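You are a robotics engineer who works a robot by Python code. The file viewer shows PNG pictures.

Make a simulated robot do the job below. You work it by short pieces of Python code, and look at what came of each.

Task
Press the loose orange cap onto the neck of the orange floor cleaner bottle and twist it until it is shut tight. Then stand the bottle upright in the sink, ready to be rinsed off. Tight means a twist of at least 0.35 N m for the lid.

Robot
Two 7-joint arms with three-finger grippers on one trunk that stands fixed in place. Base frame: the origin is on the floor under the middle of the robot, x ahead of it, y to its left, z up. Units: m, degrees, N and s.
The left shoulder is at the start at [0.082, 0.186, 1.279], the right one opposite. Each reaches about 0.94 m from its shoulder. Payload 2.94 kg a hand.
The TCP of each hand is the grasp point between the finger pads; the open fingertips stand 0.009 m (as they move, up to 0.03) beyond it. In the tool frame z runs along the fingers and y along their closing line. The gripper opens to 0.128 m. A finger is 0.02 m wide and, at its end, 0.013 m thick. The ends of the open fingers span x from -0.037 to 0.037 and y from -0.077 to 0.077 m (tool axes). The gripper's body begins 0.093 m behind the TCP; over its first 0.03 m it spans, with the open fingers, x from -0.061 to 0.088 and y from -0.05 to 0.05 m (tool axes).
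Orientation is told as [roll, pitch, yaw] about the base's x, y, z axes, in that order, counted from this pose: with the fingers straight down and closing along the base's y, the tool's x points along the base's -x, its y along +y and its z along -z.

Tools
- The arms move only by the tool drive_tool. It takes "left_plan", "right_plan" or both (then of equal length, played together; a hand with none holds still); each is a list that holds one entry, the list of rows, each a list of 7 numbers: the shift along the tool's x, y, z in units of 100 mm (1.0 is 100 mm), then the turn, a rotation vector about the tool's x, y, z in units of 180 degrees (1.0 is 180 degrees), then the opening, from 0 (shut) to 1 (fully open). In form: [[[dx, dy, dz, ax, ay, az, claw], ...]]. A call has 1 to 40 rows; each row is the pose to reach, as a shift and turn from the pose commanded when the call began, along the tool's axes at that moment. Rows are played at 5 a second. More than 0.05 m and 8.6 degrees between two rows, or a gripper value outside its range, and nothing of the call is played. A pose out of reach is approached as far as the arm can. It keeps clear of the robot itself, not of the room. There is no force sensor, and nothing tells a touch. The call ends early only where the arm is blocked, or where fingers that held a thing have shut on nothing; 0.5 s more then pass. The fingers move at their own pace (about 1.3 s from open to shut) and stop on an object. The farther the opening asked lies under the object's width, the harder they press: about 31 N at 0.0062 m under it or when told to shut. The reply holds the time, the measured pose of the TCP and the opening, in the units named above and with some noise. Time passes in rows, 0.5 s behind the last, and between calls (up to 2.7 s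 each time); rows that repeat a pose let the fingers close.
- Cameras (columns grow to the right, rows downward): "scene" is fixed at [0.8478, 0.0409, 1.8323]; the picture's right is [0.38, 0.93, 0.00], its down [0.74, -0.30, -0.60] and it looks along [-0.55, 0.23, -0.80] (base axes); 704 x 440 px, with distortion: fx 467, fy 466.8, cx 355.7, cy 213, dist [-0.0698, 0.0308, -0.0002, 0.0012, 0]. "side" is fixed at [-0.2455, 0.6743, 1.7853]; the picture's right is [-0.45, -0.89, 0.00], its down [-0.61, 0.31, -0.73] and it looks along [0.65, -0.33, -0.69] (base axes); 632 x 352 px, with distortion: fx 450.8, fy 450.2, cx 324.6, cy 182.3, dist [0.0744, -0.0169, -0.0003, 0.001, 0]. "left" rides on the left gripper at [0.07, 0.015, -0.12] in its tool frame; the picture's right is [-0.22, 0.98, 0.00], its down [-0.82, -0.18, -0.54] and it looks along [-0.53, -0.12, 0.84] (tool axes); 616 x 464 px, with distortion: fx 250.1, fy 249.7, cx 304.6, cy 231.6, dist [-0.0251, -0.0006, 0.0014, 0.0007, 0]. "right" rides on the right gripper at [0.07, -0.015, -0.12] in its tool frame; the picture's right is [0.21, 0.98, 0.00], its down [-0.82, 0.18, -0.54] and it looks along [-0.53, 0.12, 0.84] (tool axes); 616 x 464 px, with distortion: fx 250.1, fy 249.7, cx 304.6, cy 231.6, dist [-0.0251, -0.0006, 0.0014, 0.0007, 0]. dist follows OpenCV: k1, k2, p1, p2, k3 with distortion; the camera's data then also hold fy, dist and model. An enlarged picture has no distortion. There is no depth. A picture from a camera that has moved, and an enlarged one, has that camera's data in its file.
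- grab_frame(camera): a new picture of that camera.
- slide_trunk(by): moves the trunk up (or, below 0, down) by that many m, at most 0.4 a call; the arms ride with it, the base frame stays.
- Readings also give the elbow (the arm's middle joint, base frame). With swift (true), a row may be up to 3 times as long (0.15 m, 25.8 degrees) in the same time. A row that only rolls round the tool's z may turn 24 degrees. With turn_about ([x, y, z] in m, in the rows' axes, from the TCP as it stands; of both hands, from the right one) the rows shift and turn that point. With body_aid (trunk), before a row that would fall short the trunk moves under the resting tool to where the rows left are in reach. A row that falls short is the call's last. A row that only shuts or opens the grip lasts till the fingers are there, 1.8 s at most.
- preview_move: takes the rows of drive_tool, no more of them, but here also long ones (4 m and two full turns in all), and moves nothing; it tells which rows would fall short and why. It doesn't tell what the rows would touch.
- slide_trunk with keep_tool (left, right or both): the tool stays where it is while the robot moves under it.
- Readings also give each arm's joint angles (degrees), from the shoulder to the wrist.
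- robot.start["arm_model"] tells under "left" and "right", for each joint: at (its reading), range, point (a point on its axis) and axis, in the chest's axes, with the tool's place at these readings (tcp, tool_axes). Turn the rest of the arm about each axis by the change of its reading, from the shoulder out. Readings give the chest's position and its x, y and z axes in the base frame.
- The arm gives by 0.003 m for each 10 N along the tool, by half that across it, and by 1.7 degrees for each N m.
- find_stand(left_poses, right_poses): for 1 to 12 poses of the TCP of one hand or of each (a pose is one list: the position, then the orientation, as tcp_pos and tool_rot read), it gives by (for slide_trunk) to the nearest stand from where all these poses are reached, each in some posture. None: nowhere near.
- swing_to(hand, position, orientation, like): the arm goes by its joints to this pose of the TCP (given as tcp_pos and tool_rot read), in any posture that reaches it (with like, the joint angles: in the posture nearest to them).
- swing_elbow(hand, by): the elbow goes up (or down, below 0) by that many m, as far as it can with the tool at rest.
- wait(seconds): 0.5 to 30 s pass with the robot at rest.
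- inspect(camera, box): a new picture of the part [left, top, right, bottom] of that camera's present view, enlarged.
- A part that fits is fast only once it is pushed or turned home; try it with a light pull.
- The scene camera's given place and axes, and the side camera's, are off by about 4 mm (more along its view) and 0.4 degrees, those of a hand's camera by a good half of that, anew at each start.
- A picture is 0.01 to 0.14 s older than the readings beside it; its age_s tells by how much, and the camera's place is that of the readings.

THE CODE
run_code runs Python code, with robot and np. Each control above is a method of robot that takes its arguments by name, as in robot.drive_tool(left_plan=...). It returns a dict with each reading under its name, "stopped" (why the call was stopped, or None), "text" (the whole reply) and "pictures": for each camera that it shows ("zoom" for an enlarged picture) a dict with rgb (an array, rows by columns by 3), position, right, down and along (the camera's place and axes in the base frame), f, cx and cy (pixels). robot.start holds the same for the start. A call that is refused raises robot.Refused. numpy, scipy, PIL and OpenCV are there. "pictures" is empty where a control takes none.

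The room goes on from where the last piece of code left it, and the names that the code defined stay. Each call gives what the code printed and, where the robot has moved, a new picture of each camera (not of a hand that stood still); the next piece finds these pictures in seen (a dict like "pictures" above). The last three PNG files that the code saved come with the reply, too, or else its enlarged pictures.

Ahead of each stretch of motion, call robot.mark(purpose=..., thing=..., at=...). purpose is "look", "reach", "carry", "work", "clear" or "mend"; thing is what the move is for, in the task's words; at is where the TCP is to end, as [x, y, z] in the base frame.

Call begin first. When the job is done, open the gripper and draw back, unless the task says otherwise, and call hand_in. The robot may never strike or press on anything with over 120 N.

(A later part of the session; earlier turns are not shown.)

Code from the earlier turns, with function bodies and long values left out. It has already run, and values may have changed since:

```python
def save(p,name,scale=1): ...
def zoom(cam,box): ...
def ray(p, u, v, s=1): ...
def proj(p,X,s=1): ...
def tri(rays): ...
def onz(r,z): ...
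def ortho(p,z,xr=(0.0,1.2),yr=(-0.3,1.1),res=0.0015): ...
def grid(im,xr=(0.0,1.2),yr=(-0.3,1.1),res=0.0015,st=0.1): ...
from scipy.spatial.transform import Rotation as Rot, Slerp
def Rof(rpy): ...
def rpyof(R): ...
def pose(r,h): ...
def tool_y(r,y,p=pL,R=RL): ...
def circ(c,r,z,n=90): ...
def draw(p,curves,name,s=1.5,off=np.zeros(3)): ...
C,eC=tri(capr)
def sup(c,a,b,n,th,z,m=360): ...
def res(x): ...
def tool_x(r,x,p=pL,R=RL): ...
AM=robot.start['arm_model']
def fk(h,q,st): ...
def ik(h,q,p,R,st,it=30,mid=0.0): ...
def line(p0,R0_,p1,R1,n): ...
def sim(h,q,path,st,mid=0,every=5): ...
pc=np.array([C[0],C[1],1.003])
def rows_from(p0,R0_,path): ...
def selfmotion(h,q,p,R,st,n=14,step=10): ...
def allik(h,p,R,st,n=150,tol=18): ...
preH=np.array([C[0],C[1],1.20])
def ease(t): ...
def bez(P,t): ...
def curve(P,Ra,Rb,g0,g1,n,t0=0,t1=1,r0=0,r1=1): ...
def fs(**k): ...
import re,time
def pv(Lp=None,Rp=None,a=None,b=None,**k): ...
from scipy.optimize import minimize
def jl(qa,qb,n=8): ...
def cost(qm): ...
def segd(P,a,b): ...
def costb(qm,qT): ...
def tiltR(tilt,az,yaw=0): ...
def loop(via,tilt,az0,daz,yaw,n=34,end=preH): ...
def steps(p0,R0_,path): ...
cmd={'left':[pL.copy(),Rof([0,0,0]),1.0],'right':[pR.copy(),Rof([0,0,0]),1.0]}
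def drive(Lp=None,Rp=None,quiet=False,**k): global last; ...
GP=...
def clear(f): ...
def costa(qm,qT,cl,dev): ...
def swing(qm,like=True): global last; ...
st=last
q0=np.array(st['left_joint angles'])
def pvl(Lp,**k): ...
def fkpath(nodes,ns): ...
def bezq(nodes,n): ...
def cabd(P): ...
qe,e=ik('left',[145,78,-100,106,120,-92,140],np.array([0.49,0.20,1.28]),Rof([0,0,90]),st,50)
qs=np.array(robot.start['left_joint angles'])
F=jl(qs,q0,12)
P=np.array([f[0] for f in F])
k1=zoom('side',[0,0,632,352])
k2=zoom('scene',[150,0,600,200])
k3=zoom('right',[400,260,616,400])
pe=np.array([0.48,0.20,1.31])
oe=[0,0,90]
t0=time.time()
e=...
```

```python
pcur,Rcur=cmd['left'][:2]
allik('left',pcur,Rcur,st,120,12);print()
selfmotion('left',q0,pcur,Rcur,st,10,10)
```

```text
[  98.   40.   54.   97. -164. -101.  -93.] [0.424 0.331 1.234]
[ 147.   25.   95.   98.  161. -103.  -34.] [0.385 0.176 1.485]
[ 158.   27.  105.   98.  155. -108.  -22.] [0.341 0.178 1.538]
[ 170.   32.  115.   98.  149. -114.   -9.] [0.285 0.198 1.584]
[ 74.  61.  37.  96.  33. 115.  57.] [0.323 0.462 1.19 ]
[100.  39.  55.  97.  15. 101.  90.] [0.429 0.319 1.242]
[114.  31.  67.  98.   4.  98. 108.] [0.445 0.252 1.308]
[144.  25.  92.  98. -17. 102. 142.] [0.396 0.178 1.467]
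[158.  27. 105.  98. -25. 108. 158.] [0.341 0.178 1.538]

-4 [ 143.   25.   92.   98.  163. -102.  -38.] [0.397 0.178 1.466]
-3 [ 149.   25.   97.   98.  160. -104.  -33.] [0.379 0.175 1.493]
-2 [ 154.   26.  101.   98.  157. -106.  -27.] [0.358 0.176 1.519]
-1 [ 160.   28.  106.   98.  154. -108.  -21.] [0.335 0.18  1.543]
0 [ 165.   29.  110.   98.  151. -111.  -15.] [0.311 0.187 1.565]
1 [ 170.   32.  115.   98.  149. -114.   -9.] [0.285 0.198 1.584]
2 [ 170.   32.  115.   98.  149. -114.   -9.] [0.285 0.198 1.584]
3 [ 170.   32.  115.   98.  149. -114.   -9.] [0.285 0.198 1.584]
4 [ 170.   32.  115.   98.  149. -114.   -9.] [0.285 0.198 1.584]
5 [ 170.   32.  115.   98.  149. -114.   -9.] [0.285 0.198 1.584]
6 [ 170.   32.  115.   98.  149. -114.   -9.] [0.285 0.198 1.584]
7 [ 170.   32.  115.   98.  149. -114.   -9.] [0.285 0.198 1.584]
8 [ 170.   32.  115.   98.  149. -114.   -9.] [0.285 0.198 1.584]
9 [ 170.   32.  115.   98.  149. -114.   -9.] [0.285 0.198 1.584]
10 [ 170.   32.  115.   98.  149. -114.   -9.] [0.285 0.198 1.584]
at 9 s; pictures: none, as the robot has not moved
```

```python
qTb,_=ik('left',[125,81,-80,106,110,-95,140],preH,Rof([0,0,90]),st,50);print(qTb)
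bnd=[(-60,165),(15,140),(-140,140),(10,135),(-155,155),(-100,100),(20,100)]
o=minimize(lambda x:costa(x*50,qTb,0.09,0.15),np.array([60,55,10,90,150,-100,60])/50,bounds=np.array(bnd)/50,method='L-BFGS-B',options=dict(maxiter=60));qm=o.x*50;print(np.round(qm,1),o.fun)
for f in jl(q0,qm,6)+jl(qm,qTb,6): print('  ',np.round(f[0],3),np.round(f[1][:,2],2),'wr',np.round(f[2][5],3),'el',np.round(f[2][3],3),round(clear(f),3))
Pm,Qm,_,_=fk('left',qm,st);Qm=Rot.from_matrix(Qm).as_matrix()
S=allik('left',Pm,Qm,st,150,12)
for q in S:
    F=jl(q0,q,10);P=np.array([f[0] for f in F]);print(np.round(q),round(segd(P,P[0],P[-1]).max(),3),round(P[:,2].min(),3),round(min(clear(f) for f in F),3))
```

```text
[124.6595  81.0974 -80.607  105.575  111.3538 -95.7429 142.6916]
[  63.6   26.    34.6  121.1  143.8 -100.    48.4] 1.3215212722386693
   [0.172 0.447 1.452] [-0.92 -0.27 -0.27] wr [0.392 0.511 1.517] el [0.312 0.186 1.564] 0.108
   [0.151 0.425 1.47 ] [-0.89 -0.46 -0.07] wr [0.362 0.534 1.486] el [0.381 0.197 1.49 ] 0.101
   [0.157 0.381 1.493] [-0.78 -0.63  0.06] wr [0.341 0.531 1.478] el [0.428 0.214 1.4  ] 0.095
   [0.19  0.324 1.503] [-0.64 -0.76  0.11] wr [0.343 0.504 1.476] el [0.449 0.235 1.302] 0.092
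   [0.24  0.261 1.483] [-0.54 -0.84  0.1 ] wr [0.368 0.461 1.46 ] el [0.441 0.258 1.2  ] 0.09
   [0.288 0.202 1.429] [-0.49 -0.87  0.05] wr [0.404 0.409 1.417] el [0.406 0.282 1.104] 0.09
   [0.314 0.152 1.347] [-0.5  -0.86  0.02] wr [0.434 0.357 1.342] el [0.343 0.305 1.021] 0.09
   [0.314 0.152 1.347] [-0.5  -0.86  0.02] wr [0.434 0.357 1.342] el [0.343 0.305 1.021] 0.09
   [0.328 0.076 1.352] [-0.53 -0.8  -0.28] wr [0.454 0.267 1.418] el [0.383 0.328 1.094] 0.096
   [0.348 0.021 1.327] [-0.47 -0.69 -0.55] wr [0.459 0.185 1.459] el [0.403 0.35  1.17 ] 0.104
   [0.385 0.002 1.285] [-0.34 -0.54 -0.77] wr [0.466 0.131 1.469] el [0.403 0.373 1.242] 0.118
   [0.438 0.029 1.244] [-0.19 -0.36 -0.91] wr [0.484 0.115 1.462] el [0.385 0.398 1.307] 0.139
   [0.493 0.101 1.216] [-0.07 -0.17 -0.98] wr [0.509 0.141 1.45 ] el [0.351 0.425 1.359] 0.162
   [0.53  0.207 1.2  ] [-0. -0. -1.] wr [0.53  0.207 1.438] el [0.305 0.455 1.393] 0.18
[ 132.  109. -106.  122. -164.  -83.  -42.] [0.147 0.534 1.369]
[  90.  109.  -62.  122. -162.  -83.  -41.] [0.148 0.536 1.364]
[  77.  109.  -49.  122. -161.  -83.  -41.] [0.148 0.536 1.361]
[  17.  136.   -6.  118. -145.  -97.  -66.] [0.147 0.453 1.493]
[ 47.  61.  16. 120. 164. -81.  12.] [0.239 0.487 1.099]
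[ 52.  48.  22. 120. 155. -86.  26.] [0.276 0.432 1.053]
[ 58.  36.  28. 121. 149. -93.  38.] [0.312 0.369 1.027]
[  68.   20.   39.  121.  141. -105.   55.] [0.361 0.263 1.026]
[  78.    9.   49.  122.  139. -115.   68.] [0.39  0.185 1.054]
[ -62.  112.   89.  115. -163.  -84.  -41.] [0.145 0.531 1.366]
[ 170.  109. -146.  121.   15.   84.  137.] [0.147 0.532 1.376]
[ 156.  109. -131.  122.   15.   84.  138.] [0.147 0.533 1.372]
[ 138.  109. -113.  122.   16.   83.  138.] [0.147 0.534 1.369]
[119. 109. -93. 123.  17.  83. 138.] [0.148 0.535 1.367]
[ 97. 109. -69. 122.  18.  83. 139.] [0.148 0.535 1.365]
[ 83. 109. -55. 122.  19.  83. 139.] [0.148 0.536 1.363]
[ 14. 147. -11. 118.  40. 104. 105.] [0.16  0.401 1.534]
[ 41. 105.  -9. 120.  17.  82. 144.] [0.151 0.542 1.334]
[ 19. 129.  -3. 118.  31.  93. 121.] [0.144 0.481 1.462]
[ 41.  79.   9. 120.  -2.  78. 172.] [0.193 0.536 1.186]
[  45.   64.   15.  120.  -13.   80. -172.] [0.229 0.5   1.114]
[  8. 114.  18. 118.  22.  85. 135.] [0.144 0.526 1.384]
[  66.   23.   37.  121.  -37.  103. -128.] [0.353 0.283 1.022]
[-26. 112.  53. 116.  20.  84. 138.] [0.145 0.53  1.37 ]
[-66. 112.  93. 115.  17.  84. 139.] [0.145 0.531 1.365]
[ 132.  109. -106.  122. -164.  -83.  -42.] 0.426 1.347 0.052
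[  90.  109.  -62.  122. -162.  -83.  -41.] 0.366 1.347 0.064
[  77.  109.  -49.  122. -161.  -83.  -41.] 0.352 1.347 0.069
[  17.  136.   -6.  118. -145.  -97.  -66.] 0.318 1.347 0.087
[ 47.  61.  16. 120. 164. -81.  12.] 0.13 1.347 0.093
[ 52.  48.  22. 120. 155. -86.  26.] 0.116 1.347 0.093
[ 58.  36.  28. 121. 149. -93.  38.] 0.104 1.347 0.091
[  68.   20.   39.  121.  141. -105.   55.] 0.09 1.347 0.087
[  78.    9.   49.  122.  139. -115.   68.] 0.082 1.348 0.067
[ -62.  112.   89.  115. -163.  -84.  -41.] 0.417 1.347 0.101
[ 170.  109. -146.  121.   15.   84.  137.] 0.632 1.347 0.022
[ 156.  109. -131.  122.   15.   84.  138.] 0.607 1.347 0.025
[ 138.  109. -113.  122.   16.   83.  138.] 0.573 1.347 0.032
[119. 109. -93. 123.  17.  83. 138.] 0.536 1.347 0.046
[ 97. 109. -69. 122.  18.  83. 139.] 0.495 1.347 0.061
[ 83. 109. -55. 122.  19.  83. 139.] 0.468 1.347 0.069
[ 14. 147. -11. 118.  40. 104. 105.] 0.445 1.347 0.053
[ 41. 105.  -9. 120.  17.  82. 144.] 0.383 1.347 0.096
[ 19. 129.  -3. 118.  31.  93. 121.] 0.41 1.347 0.086
[ 41.  79.   9. 120.  -2.  78. 172.] 0.335 1.347 0.096
[  45.   64.   15.  120.  -13.   80. -172.] 0.32 1.347 0.095
[  8. 114.  18. 118.  22.  85. 135.] 0.366 1.347 0.105
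[  66.   23.   37.  121.  -37.  103. -128.] 0.31 1.347 0.043
[-26. 112.  53. 116.  20.  84. 138.] 0.352 1.347 0.108
[-66. 112.  93. 115.  17.  84. 139.] 0.377 1.347 0.107
at 9 s; pictures: none, as the robot has not moved
```

```python
def costc(qm,qT):
    c=costa(qm,qT,0.10,0.14);f=fk('left',qm,st)
    return c+300*max(0,1.44-f[2][5][2])**2+300*max(0,1.12-f[2][3][2])**2+0.001*max(0,qm[2]-5)**2
bnd=[(-60,165),(15,140),(-140,140),(10,135),(-145,145),(-100,100),(20,100)]
o=minimize(lambda x:costc(x*50,qTb),np.array([70,50,5,95,140,-100,60])/50,bounds=np.array(bnd)/50,method='L-BFGS-B',options=dict(maxiter=60));qm=o.x*50;print(np.round(qm,1),o.fun)
for f in jl(q0,qm,6)+jl(qm,qTb,6): print('  ',np.round(f[0],3),np.round(f[1][:,2],2),'wr',np.round(f[2][5],3),'el',np.round(f[2][3],3),round(clear(f),3))
Pm,Qm,_,_=fk('left',qm,st);Qm=Rot.from_matrix(Qm).as_matrix()
S=allik('left',Pm,Qm,st,100,12)
sim('left',qm,curve([Pm,[0.5,0.12,1.35],preH],Qm,Rof([0,0,100]),1,1,20),st,0.05,2);
```

```text
[  80.3   33.3   10.   108.9  145.  -100.    20.5] 1.451546445158607
   [0.172 0.447 1.452] [-0.92 -0.27 -0.27] wr [0.392 0.511 1.517] el [0.312 0.186 1.564] 0.108
   [0.135 0.427 1.488] [-0.87 -0.47 -0.14] wr [0.342 0.538 1.522] el [0.368 0.202 1.507] 0.108
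   [0.131 0.374 1.531] [-0.77 -0.63 -0.08] wr [0.315 0.524 1.551] el [0.41  0.22  1.439] 0.109
   [0.165 0.299 1.558] [-0.68 -0.73 -0.09] wr [0.325 0.473 1.58 ] el [0.437 0.239 1.364] 0.111
   [0.226 0.215 1.548] [-0.62 -0.77 -0.14] wr [0.373 0.399 1.582] el [0.446 0.259 1.284] 0.113
   [0.292 0.135 1.491] [-0.62 -0.76 -0.2 ] wr [0.441 0.315 1.538] el [0.437 0.28  1.202] 0.11
   [0.339 0.069 1.39 ] [-0.69 -0.7  -0.21] wr [0.502 0.235 1.439] el [0.407 0.302 1.122] 0.099
   [0.339 0.069 1.39 ] [-0.69 -0.7  -0.21] wr [0.502 0.235 1.439] el [0.407 0.302 1.122] 0.099
   [0.35  0.017 1.364] [-0.6  -0.66 -0.46] wr [0.493 0.173 1.472] el [0.417 0.326 1.181] 0.091
   [ 0.376 -0.007  1.324] [-0.47 -0.58 -0.67] wr [0.488 0.13  1.483] el [0.415 0.35  1.238] 0.15
   [0.416 0.001 1.281] [-0.32 -0.46 -0.83] wr [0.492 0.11  1.479] el [0.402 0.375 1.29 ] 0.148
   [0.462 0.044 1.244] [-0.18 -0.31 -0.93] wr [0.504 0.117 1.467] el [0.378 0.4   1.335] 0.158
   [0.504 0.115 1.218] [-0.06 -0.15 -0.99] wr [0.519 0.151 1.453] el [0.345 0.427 1.37 ] 0.171
   [0.53  0.207 1.2  ] [-0. -0. -1.] wr [0.53  0.207 1.438] el [0.305 0.455 1.393] 0.18
[ 81.  60. -12. 109. 162. -87.  -5.] [0.359 0.428 1.202]
[ 80.  39.   5. 109. 148. -96.  15.] [0.399 0.336 1.134]
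[ -19.  136.   54.  102. -157.  -92.  -60.] [0.232 0.435 1.462]
[ 168.   80. -138.  110.   22.   90.  114.] [0.236 0.433 1.5  ]
[135.  87. -93. 111.  12.  85. 131.] [0.265 0.473 1.414]
[109.  85. -61. 110.   5.  83. 142.] [0.288 0.481 1.355]
[ 97.  81. -44. 110.   0.  83. 150.] [0.304 0.479 1.317]
[ 82.  63. -15. 109. -16.  86. 172.] [0.353 0.437 1.214]
[  79.   47.   -0.  109.  -27.   93. -172.] [0.386 0.373 1.153]
[  87.   13.   27.  109.  -44.  115. -141.] [0.423 0.175 1.116]
[ -1. 147.  27. 103.  33.  99. 107.] [0.211 0.384 1.521]
[-10. 140.  41. 103.  27.  95. 115.] [0.223 0.417 1.488]
[-35. 133.  74. 102.  16.  90. 128.] [0.245 0.453 1.426]
[-55. 133.  98. 102.   9.  88. 136.] [0.26  0.464 1.387]
[-66. 134. 113. 102.   4.  87. 140.] [0.269 0.466 1.362]
1 [0.348 0.072 1.387] [  81.   32.    9.  106.  146. -103.   16.] elb [0.411 0.293 1.125] 0.0
3 [0.371 0.08  1.38 ] [  85.   29.    8.   97.  148. -113.    5.] elb [0.423 0.267 1.137] 0.0
5 [0.402 0.093 1.367] [  91.   39.   -9.   86.  157. -115.  -25.] elb [0.427 0.307 1.193] 0.0407
7 [0.436 0.109 1.348] [ 108.   53.  -46.   73.  163. -115.  -73.] elb [0.418 0.34  1.309] 0.1124
9 [0.467 0.129 1.322] [ 136.   56.  -95.   70.  156. -115. -133.] elb [0.385 0.321 1.436] 0.11
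11 [0.493 0.15  1.292] [ 148.   57. -114.   77.  146. -115. -169.] elb [0.356 0.316 1.484] 0.0262
13 [0.511 0.171 1.26 ] [ 132.   65.  -85.   87.  125. -115. -172.] elb [0.364 0.374 1.42 ] 0.0335
15 [0.522 0.189 1.23 ] [ 111.   68.  -56.   96.  110. -115. -172.] elb [0.367 0.413 1.341] 0.0856
17 [0.528 0.202 1.208] [  97.   68.  -39.  101.  101. -115. -172.] elb [0.36  0.433 1.289] 0.1353
19 [0.53  0.207 1.2  ] [  93.   68.  -34.  104.   98. -115. -172.] elb [0.354 0.44  1.27 ] 0.1562
at 9 s; pictures: none, as the robot has not moved
```

```python
def costd(qm,qT):
    c=costa(qm,qT,0.09,0.16);f=fk('left',qm,st)
    return c+300*max(0,1.40-f[2][5][2])**2+300*max(0,1.11-f[2][3][2])**2+0.001*max(0,45-qm[1])**2
bnd=[(-60,165),(15,140),(-140,140),(10,135),(-128,128),(-95,95),(70,100)]
o=minimize(lambda x:costd(x*50,qTb),np.array([70,50,5,95,125,-95,80])/50,bounds=np.array(bnd)/50,method='L-BFGS-B',options=dict(maxiter=60));qm=o.x*50;print(np.round(qm,1),o.fun)
for f in jl(q0,qm,6)+jl(qm,qTb,6): print('  ',np.round(f[0],3),np.round(f[1][:,2],2),'wr',np.round(f[2][5],3),'el',np.round(f[2][3],3),round(clear(f),3))
Pm,Qm,_,_=fk('left',qm,st);Qm=Rot.from_matrix(Qm).as_matrix()
S=allik('left',Pm,Qm,st,100,12)
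for q in S:
  if q[5]<0:
    F=jl(q0,q,10);P=np.array([f[0] for f in F]);print(np.round(q),round(segd(P,P[0],P[-1]).max(),3),round(P[:,2].min(),3),round(min(clear(f) for f in F),3))
print(ik('left',q0,Pm,Qm,st))
```

```text
[ 75.6  37.2  28.6 123.5 128.  -95.   89.5] 1.5323992773600406
   [0.172 0.447 1.452] [-0.92 -0.27 -0.27] wr [0.392 0.511 1.517] el [0.312 0.186 1.564] 0.108
   [0.132 0.431 1.48 ] [-0.88 -0.47 -0.05] wr [0.342 0.543 1.492] el [0.372 0.207 1.502] 0.111
   [0.124 0.383 1.519] [-0.74 -0.66  0.09] wr [0.301 0.542 1.497] el [0.414 0.231 1.429] 0.12
   [0.154 0.315 1.548] [-0.55 -0.82  0.14] wr [0.286 0.51  1.514] el [0.437 0.257 1.349] 0.124
   [0.214 0.237 1.545] [-0.37 -0.92  0.1 ] wr [0.303 0.457 1.522] el [0.44  0.285 1.266] 0.121
   [0.285 0.163 1.497] [-0.25 -0.97 -0.03] wr [0.344 0.393 1.503] el [0.423 0.314 1.185] 0.096
   [0.34  0.1   1.405] [-0.21 -0.96 -0.18] wr [0.39  0.329 1.447] el [0.385 0.342 1.11 ] 0.089
   [0.34  0.1   1.405] [-0.21 -0.96 -0.18] wr [0.39  0.329 1.447] el [0.385 0.342 1.11 ] 0.089
   [0.355 0.042 1.386] [-0.22 -0.87 -0.44] wr [0.406 0.249 1.491] el [0.4   0.358 1.172] 0.101
   [0.381 0.008 1.349] [-0.17 -0.73 -0.67] wr [0.421 0.18  1.508] el [0.402 0.373 1.232] 0.113
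   [0.419 0.007 1.304] [-0.09 -0.54 -0.83] wr [0.441 0.136 1.503] el [0.392 0.39  1.286] 0.129
   [0.464 0.042 1.261] [-0.03 -0.35 -0.94] wr [0.47  0.125 1.484] el [0.371 0.41  1.332] 0.147
   [0.505 0.112 1.227] [ 0.01 -0.16 -0.99] wr [0.503 0.15  1.462] el [0.342 0.431 1.368] 0.17
   [0.53  0.207 1.2  ] [-0. -0. -1.] wr [0.53  0.207 1.438] el [0.305 0.455 1.393] 0.18
[  57.  115.  -12.  122. -163.  -64.    8.] [0.12  0.525 1.4  ]
[  40.  138.  -11.  121. -142.  -75.  -16.] [0.081 0.449 1.51 ]
[ 55.  85.  10. 122. 164. -63.  45.] [0.214 0.534 1.245]
[  85.   22.   38.  124.  122. -111.  101.] [0.423 0.239 1.123]
[ 170.  112. -124.  125.    5.   62. -165.] [0.134 0.535 1.372]
[ 128.  111.  -81.  125.    9.   62. -166.] [0.132 0.535 1.376]
[ 110.  111.  -63.  125.   10.   62. -167.] [0.132 0.534 1.377]
[  97.  112.  -49.  124.   11.   62. -167.] [0.131 0.533 1.379]
[ 37. 147. -14. 121.  44.  81. 157.] [0.077 0.409 1.543]
[ 44. 130.  -9. 122.  31.  70. 172.] [0.091 0.482 1.473]
[  53.   89.    9.  122.  -11.   62. -141.] [0.198 0.54  1.267]
[  65.   60.   18.  123.  -38.   76. -110.] [0.306 0.464 1.15 ]
[ 74.  41.  27. 123. -50.  92. -93.] [0.374 0.364 1.112]
[  14.  109.   35.  120.   10.   62. -165.] [0.135 0.535 1.367]
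[ 88.  19.  41. 124. -59. 115. -76.] [0.428 0.216 1.131]
[ -38.  110.   85.  118.    8.   63. -166.] [0.131 0.532 1.373]
[ -66.  110.  112.  118.    7.   63. -166.] [0.13  0.532 1.376]
[  57.  115.  -12.  122. -163.  -64.    8.] 0.349 1.405 0.02
[  40.  138.  -11.  121. -142.  -75.  -16.] 0.37 1.405 0.01
[ 55.  85.  10. 122. 164. -63.  45.] 0.205 1.405 0.052
[  85.   22.   38.  124.  122. -111.  101.] 0.116 1.405 0.079
(array([ 170.    ,   36.2278,  144.2256,   95.7143,  164.    , -115.    ,
        -66.8456]), np.float64(0.49818356735685393))
at 9 s; pictures: none, as the robot has not moved
```

```python
robot.mark(purpose='mend',thing='orange cap',at=Pm.tolist())
t0=time.time()
try:
    r=robot.swing_to(hand='left',position=Pm.tolist(),orientation=rpyof(Qm).tolist());last=r;print(r['text']);cmd['left']=[Pm.copy(),Qm.copy(),1.0]
except robot.Refused as e: print('refused',e)
print(time.time()-t0)
```

```text
refused it found no way there; nothing moved
2.3692243099212646
at 9 s; pictures: scene, side
```

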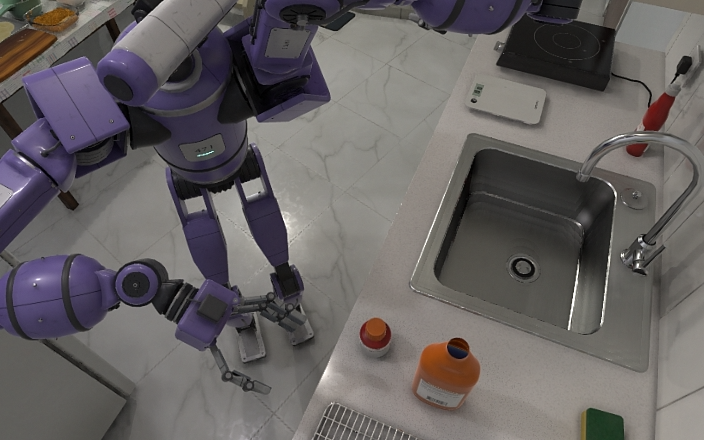

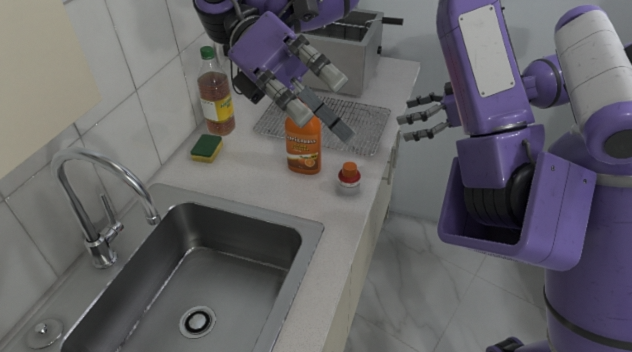

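```python
def swingp(P,Q,like=None):
    global last
    t0=time.time();k={} if like is None else dict(like=list(map(float,like)))
    try:
        r=robot.swing_to(hand='left',position=list(map(float,P)),orientation=rpyof(Q).tolist(),**k);last=r;print(r['text']);cmd['left']=[np.array(P),Q.copy(),cmd['left'][2]];return True
    except robot.Refused as e: print('refused',e,round(time.time()-t0,2));return False
done=False
for seed in (qm,[65,60,18,123,142,-76,70],[70,50,22,123,135,-84,80],[60,72,14,122,153,-69,58]):
    q,e=ik('left',seed,Pm,Qm,st);print(np.round(q))
    if swingp(Pm,Qm,q):done=True;break
```

```text
[ 76.  37.  29. 123. 128. -95.  90.]
refused it found no way there; nothing moved 1.36
[ 65.  60.  18. 123. 142. -76.  70.]
refused it found no way there; nothing moved 1.38
[ 69.  50.  23. 123. 135. -84.  80.]
refused it found no way there; nothing moved 1.53
[ 60.  73.  14. 123. 152. -68.  58.]
refused it found no way there; nothing moved 1.63
at 9 s; pictures: scene, side
```

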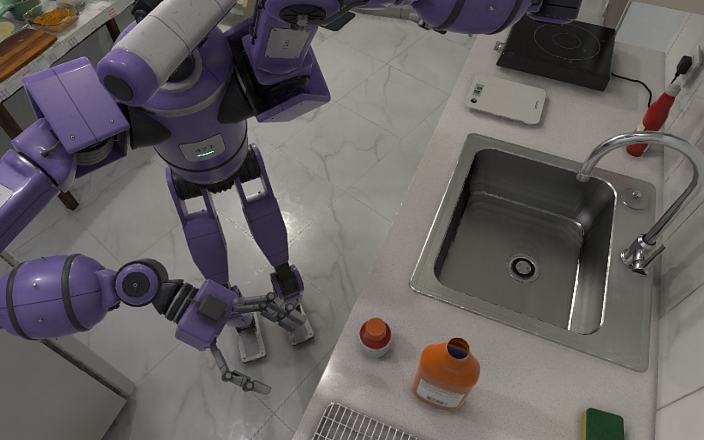

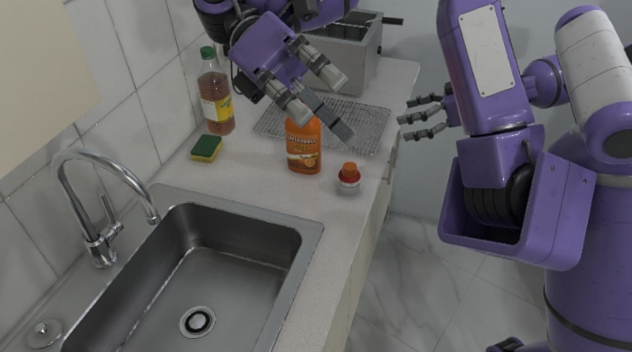

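```python
q,e=ik('left',[70,50,22,123,135,-84,80],Pm,Qm,st)
done=swingp(Pm,Qm,np.radians(q))
```

```text
refused it found no way there; nothing moved 1.38
at 9 s; pictures: scene, side
```

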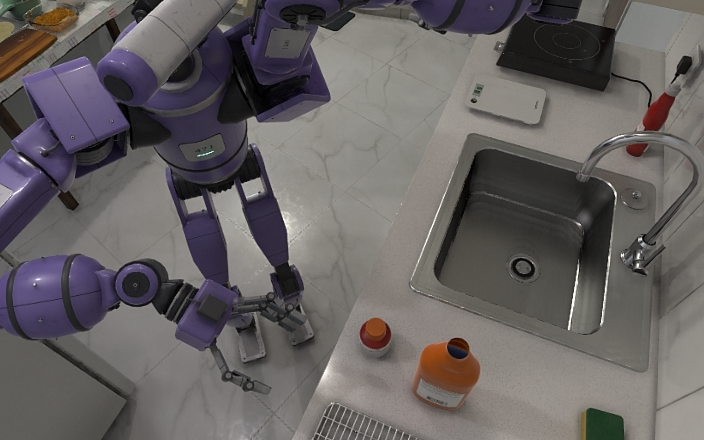

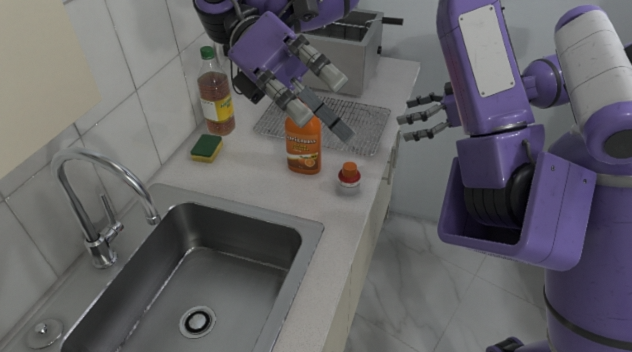

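```python
def swivel(q,p,R,st,h='left',step=6,n=45):
    out=[q.copy()];prev=None;qq=q.copy()
    for k in range(n):
        P,Q,pts,axs=fk(h,qq,st);J=np.vstack([np.cross(axs,P-pts).T,axs.T]);v=np.linalg.svd(J)[2][-1]
        if prev is None: v*=-np.sign(fk(h,qq+v,st)[2][3][2]-pts[3][2])
        elif v@prev<0:v=-v
        prev=v;qq,e=ik(h,qq+step*v,p,R,st,4)
        if e>1e-3:break
        out.append(qq.copy())
    return out
for qa in([150,35,70,105,110,-90,-15],[150,40,50,105,120,-95,-15],[150,45,30,105,120,-100,-15],[155,50,20,100,120,-95,0],[150,30,90,105,80,-80,0]):
    qa=np.array(qa,float);f=fk('left',qa,st);Lp=fkpath([q0,qa],[12])
    print(qa,np.round(f[0],3),np.round(f[1][:,2],2),'wr',np.round(f[2][5],3),pvl(Lp)[:100])
    for q in swivel(qa,f[0],f[1],st)[::5]: print('    ',np.round(q),np.round(fk('left',q,st)[2][3],3))
```

```text
[150.  35.  70. 105. 110. -90. -15.] [0.031 0.391 1.696] [-0.73 -0.54  0.42] wr [0.204 0.52  1.595] every row is in reach
     [150.  35.  70. 105. 110. -90. -15.] [0.358 0.231 1.515]
     [134.  42.  61. 105. 123. -74. -23.] [0.395 0.289 1.441]
     [120.  51.  54. 104. 139. -61. -35.] [0.396 0.353 1.374]
     [107.  59.  50. 104. 158. -53. -51.] [0.371 0.412 1.323]
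[150.  40.  50. 105. 120. -95. -15.] [-0.004  0.265  1.685] [-0.53 -0.84  0.1 ] wr [0.122 0.466 1.662] every row is in reach
     [150.  40.  50. 105. 120. -95. -15.] [0.346 0.255 1.523]
     [137.  52.  42. 104. 133. -80. -26.] [0.361 0.335 1.463]
     [124.  65.  36. 104. 149. -69. -40.] [0.341 0.411 1.411]
[ 150.   45.   30.  105.  120. -100.  -15.] [0.027 0.15  1.684] [-0.19 -0.97 -0.12] wr [0.073 0.382 1.712] left hand would fall short: (row 11: the arm would meet the robot's body; short by 0.028 m and 4.0 d
     [ 150.   45.   30.  105.  120. -100.  -15.] [0.335 0.277 1.527]
     [142.  61.  20. 105. 132. -85. -26.] [0.323 0.368 1.486]
     [135.  76.  11. 104. 147. -74. -39.] [0.277 0.443 1.45 ]
     [132.  91.   2. 104. 164. -67. -55.] [0.211 0.495 1.425]
[155.  50.  20. 100. 120. -95.   0.] [0.002 0.127 1.714] [-0.15 -0.98 -0.13] wr [0.039 0.36  1.744] every row is in reach
     [155.  50.  20. 100. 120. -95.   0.] [0.305 0.299 1.546]
     [150.  66.   8. 100. 134. -81. -10.] [0.283 0.383 1.512]
     [150.  80.  -5. 100. 149. -71. -23.] [0.234 0.448 1.483]
     [156.  92. -22. 100. 164. -66. -36.] [0.178 0.486 1.464]
[150.  30.  90. 105.  80. -80.   0.] [0.183 0.549 1.721] [-0.51  0.06  0.86] wr [0.304 0.534 1.517] every row is in reach
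     [150.  30.  90. 105.  80. -80.   0.] [0.369 0.203 1.505]
     [133.  32.  79. 105.  92. -61.   1.] [0.418 0.232 1.42 ]
     [117.  36.  69. 105. 106. -44.  -2.] [0.435 0.281 1.336]
     [104.  42.  62. 104. 124. -30. -13.] [0.424 0.333 1.274]
     [ 96.  47.  58. 104. 146. -23. -29.] [0.404 0.372 1.238]
at 9 s; pictures: scene, side
```

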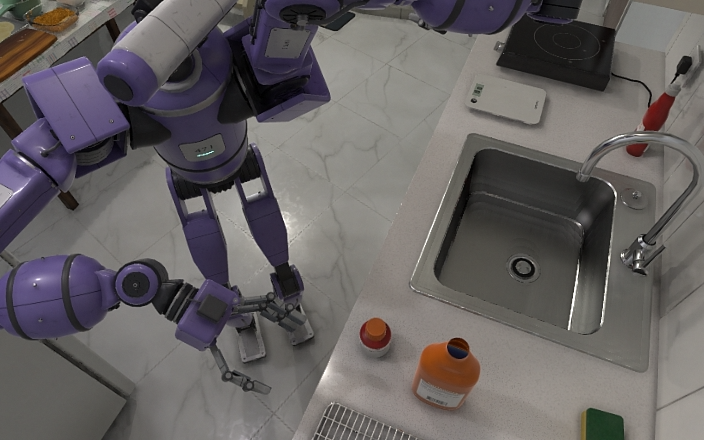

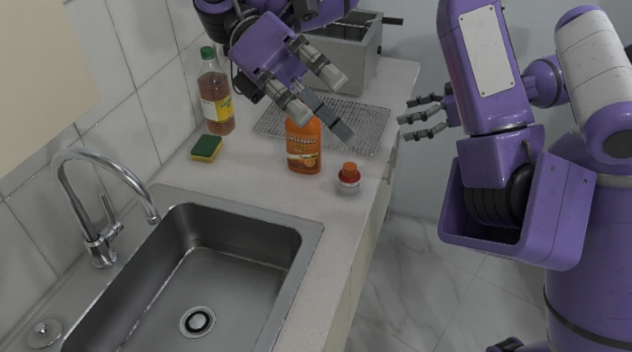

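```python
from scipy.interpolate import CubicSpline
def arc(qmid,qe,n=32):
    cs=CubicSpline([0,0.5,1],[q0,qmid,qe])
    return [(f[0],Rot.from_matrix(f[1]).as_matrix(),1) for f in (fk('left',cs(t),st) for t in np.linspace(0,1,n+1)[1:])]
t0=time.time()
for qmid in([150,58,15,100,125,-85,65],[140,55,15,105,125,-85,65],[130,55,15,110,125,-80,65],[120,55,15,115,125,-80,65],[110,55,15,120,120,-75,65],[95,55,15,125,120,-70,65],[80,55,15,125,110,-60,65],[140,55,15,105,125,-70,65],[120,55,15,115,110,-60,65]):
    Lp=arc(np.array(qmid,float),qTb);P=np.array([w[0] for w in Lp])
    print(qmid,round(np.linalg.norm(np.diff(P,axis=0),axis=1).sum(),2),round(P[:,2].max(),2),np.round(steps(*cmd['left'][:2],Lp),3),pvl(Lp+[(pc,Lp[-1][1],1)])[:120],round(time.time()-t0))
```

```text
[150, 58, 15, 100, 125, -85, 65] 1.52 1.73 [ 0.063 11.79 ] left hand would fall short: (row 17: the arm would meet the robot's body; short by 0.036 m and 9.0 degrees; another post 4
[140, 55, 15, 105, 125, -85, 65] 1.42 1.7 [ 0.055 11.29 ] left hand would fall short: (row 14: the arm would meet the robot's body; short by 0.019 m and 5.0 degrees; another post 14
[130, 55, 15, 110, 125, -80, 65] 1.37 1.68 [ 0.049 11.108] left hand would fall short: (row 12: the arm would meet the robot's body; short by 0.013 m and 3.0 degrees; another post 24
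[120, 55, 15, 115, 125, -80, 65] 1.28 1.65 [ 0.045 11.863] left hand would fall short: (row 10: the arm would meet the robot's body; short by 0.043 m and 11.0 degrees; another pos 32
[110, 55, 15, 120, 120, -75, 65] 1.26 1.65 [ 0.046 12.873] left hand would fall short: (row 8: the arm would meet the robot's body; short by 0.038 m and 10.0 degrees; another post 42
[95, 55, 15, 125, 120, -70, 65] 1.22 1.63 [ 0.047 14.154] left hand would fall short: (row 6: the arm would meet the robot's body; short by 0.041 m and 13.0 degrees; another post 51
[80, 55, 15, 125, 110, -60, 65] 1.27 1.65 [ 0.052 16.123] left hand would fall short: (row 4: the arm would meet the robot's body; short by 0.018 m and 7.0 degrees; another postu 61
[140, 55, 15, 105, 125, -70, 65] 1.57 1.74 [ 0.062 12.507] left hand would fall short: (row 17: the arm would meet the robot's body; short by 0.051 m and 10.0 degrees; another pos 70
[120, 55, 15, 115, 110, -60, 65] 1.5 1.75 [ 0.054 12.197] left hand would fall short: (row 13: the arm would meet the robot's body; short by 0.034 m and 7.0 degrees; another post 79
at 9 s; pictures: scene, side
```

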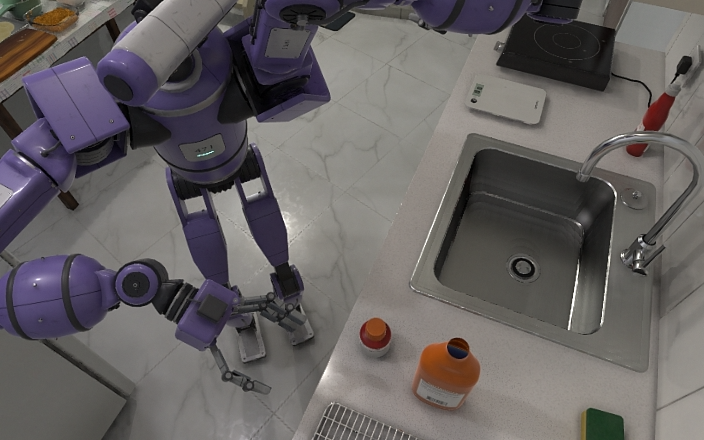

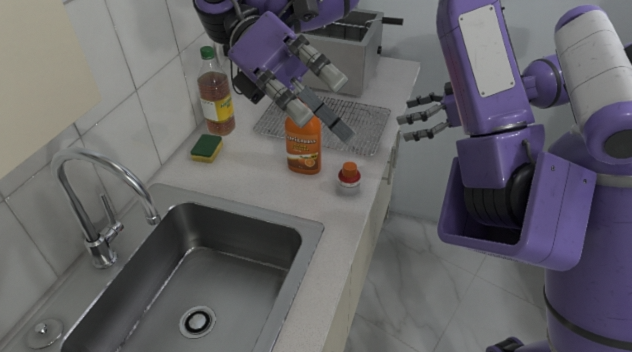

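```python
for qmid,k in(([150,58,15,100,125,-85,65],17),([120,55,15,115,125,-80,65],10),([80,55,15,125,110,-60,65],4)):
    Lp=arc(np.array(qmid,float),qTb)
    for mid in(0,0.05):
        print(qmid,mid);sim('left',q0,Lp[:k],st,mid,max(2,k//3))
```

```text
[150, 58, 15, 100, 125, -85, 65] 0
4 [0.009 0.458 1.535] [161.  39.  81.  98. 142. -99.  11.] elb [0.307 0.249 1.561] 0.0
9 [-0.081  0.34   1.64 ] [158.  47.  52.  99. 132. -92.  36.] elb [0.301 0.293 1.552] 0.0
14 [-0.02   0.163  1.72 ] [153.  52.  24. 100. 123. -89.  63.] elb [0.307 0.316 1.536] 0.0
16 [0.048 0.098 1.73 ] [150.  54.  13. 100. 119. -90.  73.] elb [0.316 0.322 1.525] 0.0
[150, 58, 15, 100, 125, -85, 65] 0.05
4 [0.009 0.458 1.535] [151.  41.  75.  98. 149. -93.   1.] elb [0.348 0.27  1.516] 0.0
9 [-0.081  0.34   1.64 ] [146.  57.  45.  98. 145. -81.  25.] elb [0.322 0.354 1.498] 0.0
14 [-0.02   0.163  1.72 ] [147.  67.  13.  99. 137. -76.  52.] elb [0.286 0.396 1.498] 0.0
16 [0.048 0.098 1.73 ] [148.  69.   1. 100. 133. -77.  64.] elb [0.281 0.399 1.5  ] 0.0
[120, 55, 15, 115, 125, -80, 65] 0
2 [0.084 0.451 1.487] [ 156.   34.   95.  103.  143. -104.    4.] elb [0.341 0.225 1.535] 0.0
5 [0.029 0.397 1.552] [150.  37.  78. 107. 136. -99.  21.] elb [0.359 0.246 1.51 ] 0.0
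8 [0.025 0.303 1.616] [143.  38.  62. 111. 128. -97.  38.] elb [0.376 0.253 1.486] 0.0
9 [0.036 0.267 1.631] [141.  38.  56. 112. 126. -96.  44.] elb [0.382 0.254 1.477] 0.0
[120, 55, 15, 115, 125, -80, 65] 0.05
2 [0.084 0.451 1.487] [148.  34.  90. 103. 148. -99.  -4.] elb [0.372 0.23  1.498] 0.0
5 [0.029 0.397 1.552] [137.  40.  72. 107. 143. -90.  11.] elb [0.393 0.279 1.449] 0.0
8 [0.025 0.303 1.616] [129.  47.  55. 111. 139. -84.  26.] elb [0.395 0.319 1.418] 0.0
9 [0.036 0.267 1.631] [127.  49.  49. 111. 137. -82.  31.] elb [0.393 0.331 1.41 ] 0.0
[80, 55, 15, 125, 110, -60, 65] 0
1 [0.115 0.466 1.473] [ 153.   33.  102.  104.  141. -104.    0.] elb [0.359 0.223 1.515] 0.0
3 [0.085 0.444 1.53 ] [ 144.   36.   93.  109.  130. -100.   14.] elb [0.386 0.244 1.474] 0.0
[80, 55, 15, 125, 110, -60, 65] 0.05
1 [0.115 0.466 1.473] [ 147.   32.   99.  104.  144. -100.   -5.] elb [0.38  0.222 1.488] 0.0
3 [0.085 0.444 1.53 ] [134.  36.  88. 109. 136. -92.   7.] elb [0.413 0.256 1.422] 0.0
at 9 s; pictures: none, as the robot has not moved
```

```python
for dq in([-60,0,0,0,0,30,0],[-60,0,0,-50,0,60,0],[-60,30,0,-50,0,60,0]):
    Lp=fkpath([q0,q0+np.array(dq)],[20]);print(dq,pvl(Lp)[:130])
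qr=np.array(st['right_joint angles'])
qr2=np.array([168,50,-50,30,-150,20,-117.])
Rp=[(f[0],Rot.from_matrix(f[1]).as_matrix(),0.82) for f in (fk('right',qr+(qr2-qr)*t,st) for t in np.linspace(0,1,23)[1:])]
print(pv(None,Rp,b=cmd['right'][:2]))
```

```text
[-60, 0, 0, 0, 0, 30, 0] left hand would fall short: (row 6: the arm would meet the robot's body; short by 0.009 m and 3.0 degrees; another posture of the 
[-60, 0, 0, -50, 0, 60, 0] left hand would fall short: (row 9: the arm would meet the robot's body; short by 0.008 m and 2.0 degrees; another posture of the 
[-60, 30, 0, -50, 0, 60, 0] left hand would fall short: (row 13: the arm would meet the robot's body; short by 0.023 m and 4.0 degrees; another posture of the
right hand would fall short: (row 9: the arm would meet the robot's body; short by 0.058 m and 4.0 degrees; no clear posture reaches the last pose from here; with body_aid the robot looks for a place from which the rows are in rea
at 9 s; pictures: scene, side
```

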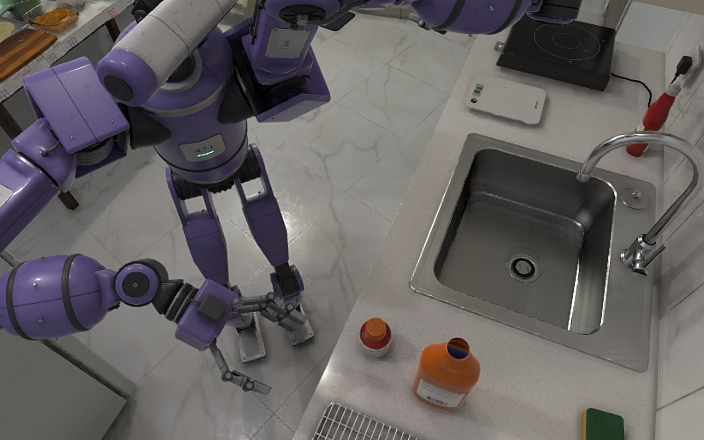

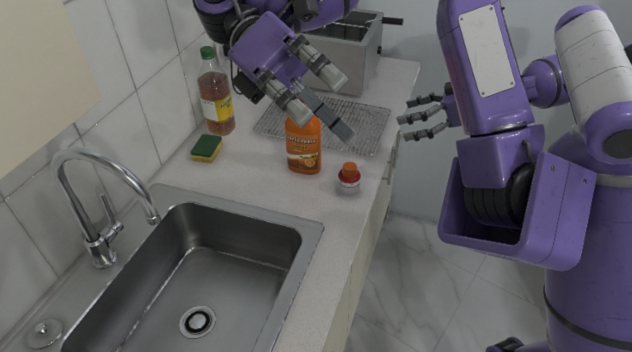

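```python
for dq,k in(([-60,0,0,0,0,30,0],6),([-60,0,0,-50,0,60,0],9),([-60,30,0,-50,0,60,0],13)):
    sim('left',q0,fkpath([q0,q0+np.array(dq)],[20])[:k],st,0,100)
sim('right',qr,Rp[:9],st,0,100)
t0=time.time()
Lp=fkpath([q0,q0+np.array([-60,0,0,0,0,30,0])],[30])
for i in range(4,24):
    print(round(q0[0]-2*(i+1)),pvl([Lp[i]])[27:110],round(time.time()-t0))
    if time.time()-t0>80:break
k1=zoom('side',[470,60,632,230]);save(k1,'k1.png',2)
k2=zoom('scene',[170,0,340,140]);save(k2,'k2.png',1.7)
k3=zoom('scene',[20,30,190,180]);save(k3,'k3.png',1.7)
```

```text
5 [0.192 0.487 1.417] [ 153.   32.  115.   97.  147. -106.   -8.] elb [0.365 0.211 1.51 ] 0.0
8 [0.329 0.619 1.444] [146.  33. 121.  75. 139. -90.  -7.] elb [0.392 0.225 1.47 ] 0.0
12 [0.246 0.773 1.393] [136.  53. 121.  65. 134. -79.  -6.] elb [0.374 0.355 1.423] 0.0
8 [ 0.771 -0.017  1.535] [ 112.   61.  -51.   92. -150.   33. -124.] elb [ 0.393 -0.378  1.339] 0.0
155  0
153  0
151  row 1 (row 1: the arm would meet the robot's body; short by 0.01 m and 3.0 degrees 1
149  row 1 (row 1: the arm would meet the robot's body; short by 0.009 m and 3.0 degree 1
147  row 1 (row 1: the arm would meet the robot's body; short by 0.008 m and 2.0 degree 1
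145  row 1 (row 1: the arm would meet the robot's body; short by 0.021 m and 6.0 degree 1
143  row 1 (row 1: the arm would meet the robot's body; short by 0.034 m and 10.0 degre 1
141  row 1 (row 1: the arm would meet the robot's body; short by 0.033 m and 9.0 degree 1
139  row 1 (row 1: the arm would meet the robot's body; short by 0.054 m and 16.0 degre 2
137  row 1 (row 1: the arm would meet the robot's body; short by 0.037 m and 10.0 degre 2
135  row 1 (row 1: the arm would meet the robot's body; short by 0.056 m and 16.0 degre 2
133  row 1 (row 1: the arm would meet the robot's body; short by 0.049 m and 14.0 degre 2
131  row 1 (row 1: the arm would meet the robot's body; short by 0.069 m and 20.0 degre 2
129  row 1 (row 1: the arm would meet the robot's body; short by 0.083 m and 24.0 degre 3
127  row 1 (row 1: the arm would meet the robot's body; short by 0.066 m and 19.0 degre 3
125  row 1 (row 1: the arm would meet the robot's body; short by 0.085 m and 25.0 degre 3
123  row 1 (row 1: the arm would meet the robot's body; short by 0.085 m and 25.0 degre 3
121  row 1 (row 1: the arm would meet the robot's body; short by 0.098 m and 28.0 degre 4
119  row 1 (row 1: the arm would meet the robot's body; short by 0.111 m and 33.0 degre 4
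117  row 1 (row 1: the arm would meet the robot's body; short by 0.087 m and 26.0 degre 4
at 9 s; pictures: scene, side, k1.png, k2.png, k3.png
```

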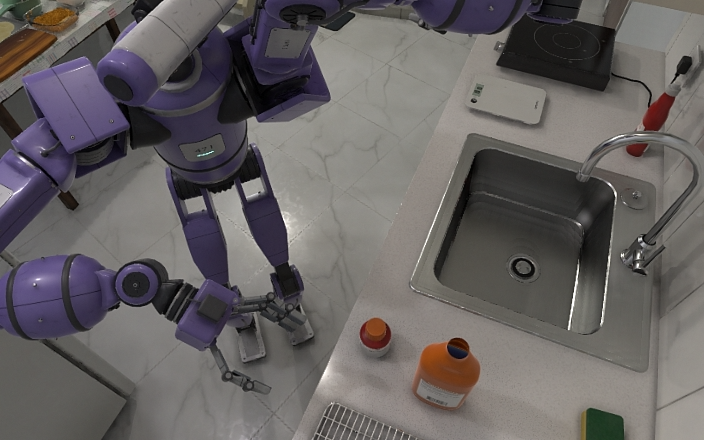

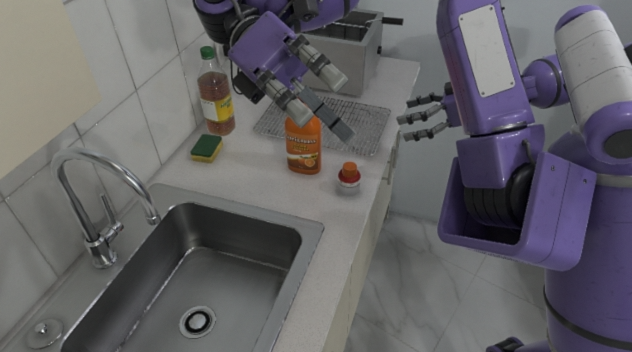

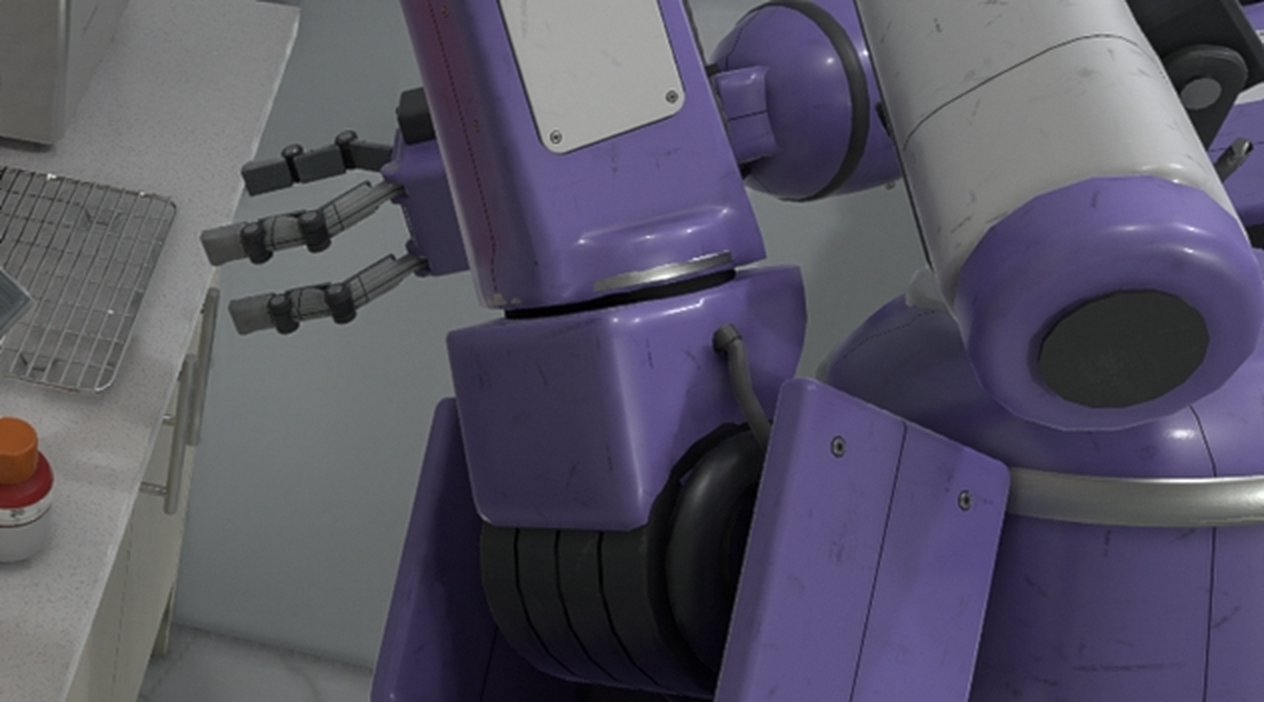

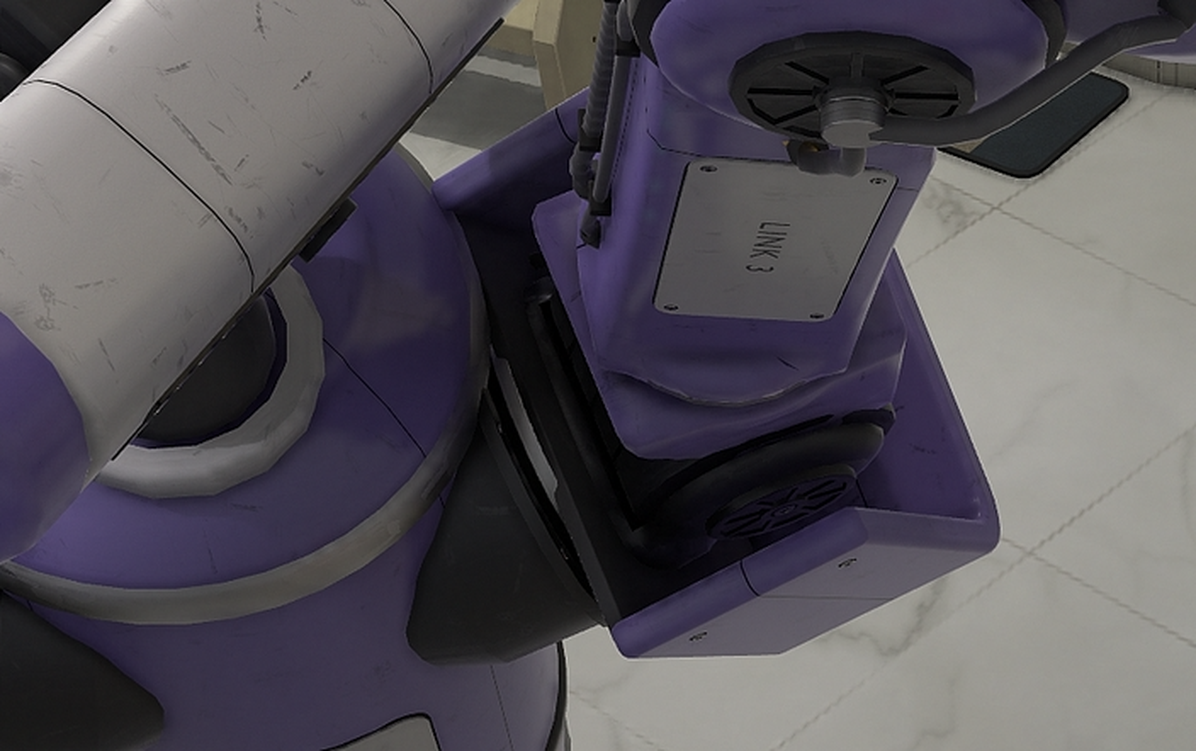

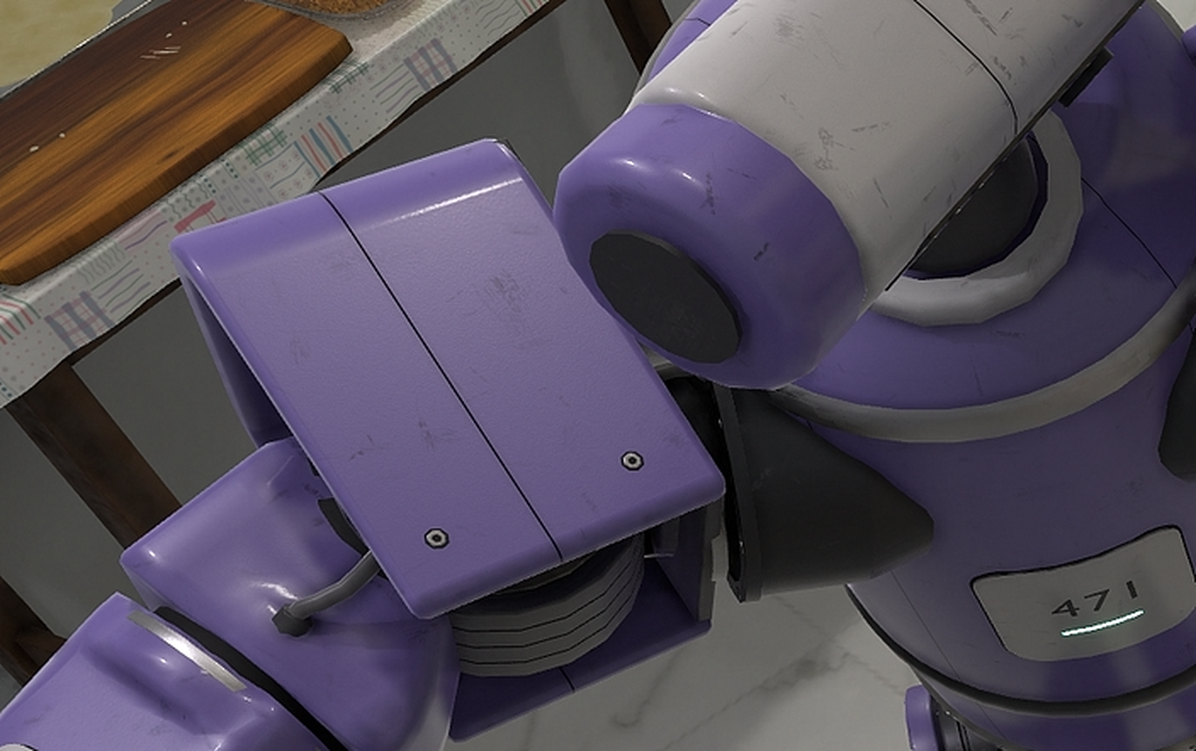

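```python
cp=np.array(st['chest position']);cR=np.array(st['chest axes']).T
X,e=tri([ray(k1,1005,463,2),ray(k2,435,185,1.7)]);Xc=cR.T@(X-cp);print(X,Xc,e)
a=np.array(AM['left']['axis'][0]);p=np.array(AM['left']['point'][0])
for q1 in range(170,20,-10):
    Y=p+Rot.from_rotvec(a*np.radians(q1-q0[0])).apply(Xc-p);print(q1,np.round(Y,3),round(np.hypot(Y[0]-0.02,Y[1]),4),round(np.hypot(Y[0],Y[1]),4))
# right arm: how far can the first joint go either way with the arm nearly straight?
def rp(nodes,ns):
    out=[]
    for a_,b_,n in zip(nodes[:-1],nodes[1:],ns):
        a_=np.array(a_,float);b_=np.array(b_,float)
        out+=[(f[0],Rot.from_matrix(f[1]).as_matrix(),0.82) for f in (fk('right',a_+(b_-a_)*t,st) for t in np.linspace(0,1,n+1)[1:])]
    return out
for q2 in(25,60):
    Rp=rp([qr,[90,q2,-60,25,-150,35,-117],[160,q2,-60,25,-150,35,-117]],[10,28]);t=pv(None,Rp,b=cmd['right'][:2]);print(t)
    m=re.search(r'\(row (\d+)',t)
    if m: sim('right',qr,Rp[:int(m.group(1))],st,0,100)
for q2 in(25,60):
    Lp=fkpath([q0,[165,q2,100,25,140,-70,-15],[110,q2,100,25,140,-70,-15]],[12,22]);t=pvl(Lp);print(t)
    m=re.search(r'\(row (\d+)',t)
    if m: sim('left',q0,Lp[:int(m.group(1))],st,0,100)
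```

```text
[0.0183 0.1071 1.3404] [-0.0536  0.1078  0.0701] [array([-0.9, -1.4,  1.3]), array([ 0.9,  1.4, -1.3])]
170 [-0.06   0.11   0.063] 0.1359 0.1252
160 [-0.047  0.106  0.076] 0.1257 0.1162
150 [-0.033  0.103  0.086] 0.1157 0.1081
140 [-0.017  0.101  0.093] 0.1071 0.102
130 [0.001 0.099 0.098] 0.1011 0.0992
120 [0.019 0.099 0.1  ] 0.0987 0.1004
110 [0.036 0.099 0.098] 0.1004 0.1055
100 [0.054 0.1   0.094] 0.1059 0.1139
90 [0.07  0.103 0.087] 0.1142 0.1243
80 [0.085 0.106 0.077] 0.124 0.1356
70 [0.098 0.109 0.065] 0.1342 0.1468
60 [0.109 0.114 0.052] 0.144 0.1571
50 [0.116 0.118 0.036] 0.1526 0.166
40 [0.121 0.123 0.02 ] 0.1597 0.173
30 [0.123 0.129 0.002] 0.1649 0.1781
right hand would fall short: (row 13: the arm would meet the robot's body; short by 0.041 m and 2.0 degrees; no clear posture reaches the last pose from here; with body_aid the robot looks for a place from which the rows are in re
12 [ 0.969 -0.144  1.006] [  98.   25.  -64.   25. -147.   35. -116.] elb [ 0.445 -0.196  1.184] 0.0
right hand would fall short: (row 12: the arm would meet the robot's body; short by 0.022 m and 2.0 degrees; no clear posture reaches the last pose from here; with body_aid the robot looks for a place from which the rows are in re
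11 [ 0.869 -0.665  1.162] [  95.   60.  -60.   25. -150.   35. -117.] elb [ 0.389 -0.398  1.245] 0.0
left hand would fall short: (row 14: the arm would meet the robot's body; short by 0.019 m and 2.0 degrees; another posture of the arm reaches the last pose; with body_aid the robot looks for a place from which the rows are in rea
13 [0.49  0.427 1.892] [161.  25. 107.  25. 133. -71. -14.] elb [0.328 0.164 1.55 ] 0.0
left hand would fall short: (row 15: the arm would meet the robot's body; short by 0.012 m and 3.0 degrees; another posture of the arm reaches the last pose; with body_aid the robot looks for a place from which the rows are in rea
14 [0.288 0.797 1.708] [159.  60. 103.  25. 136. -71. -14.] elb [0.286 0.377 1.515] 0.0
at 9 s; pictures: scene, side
```

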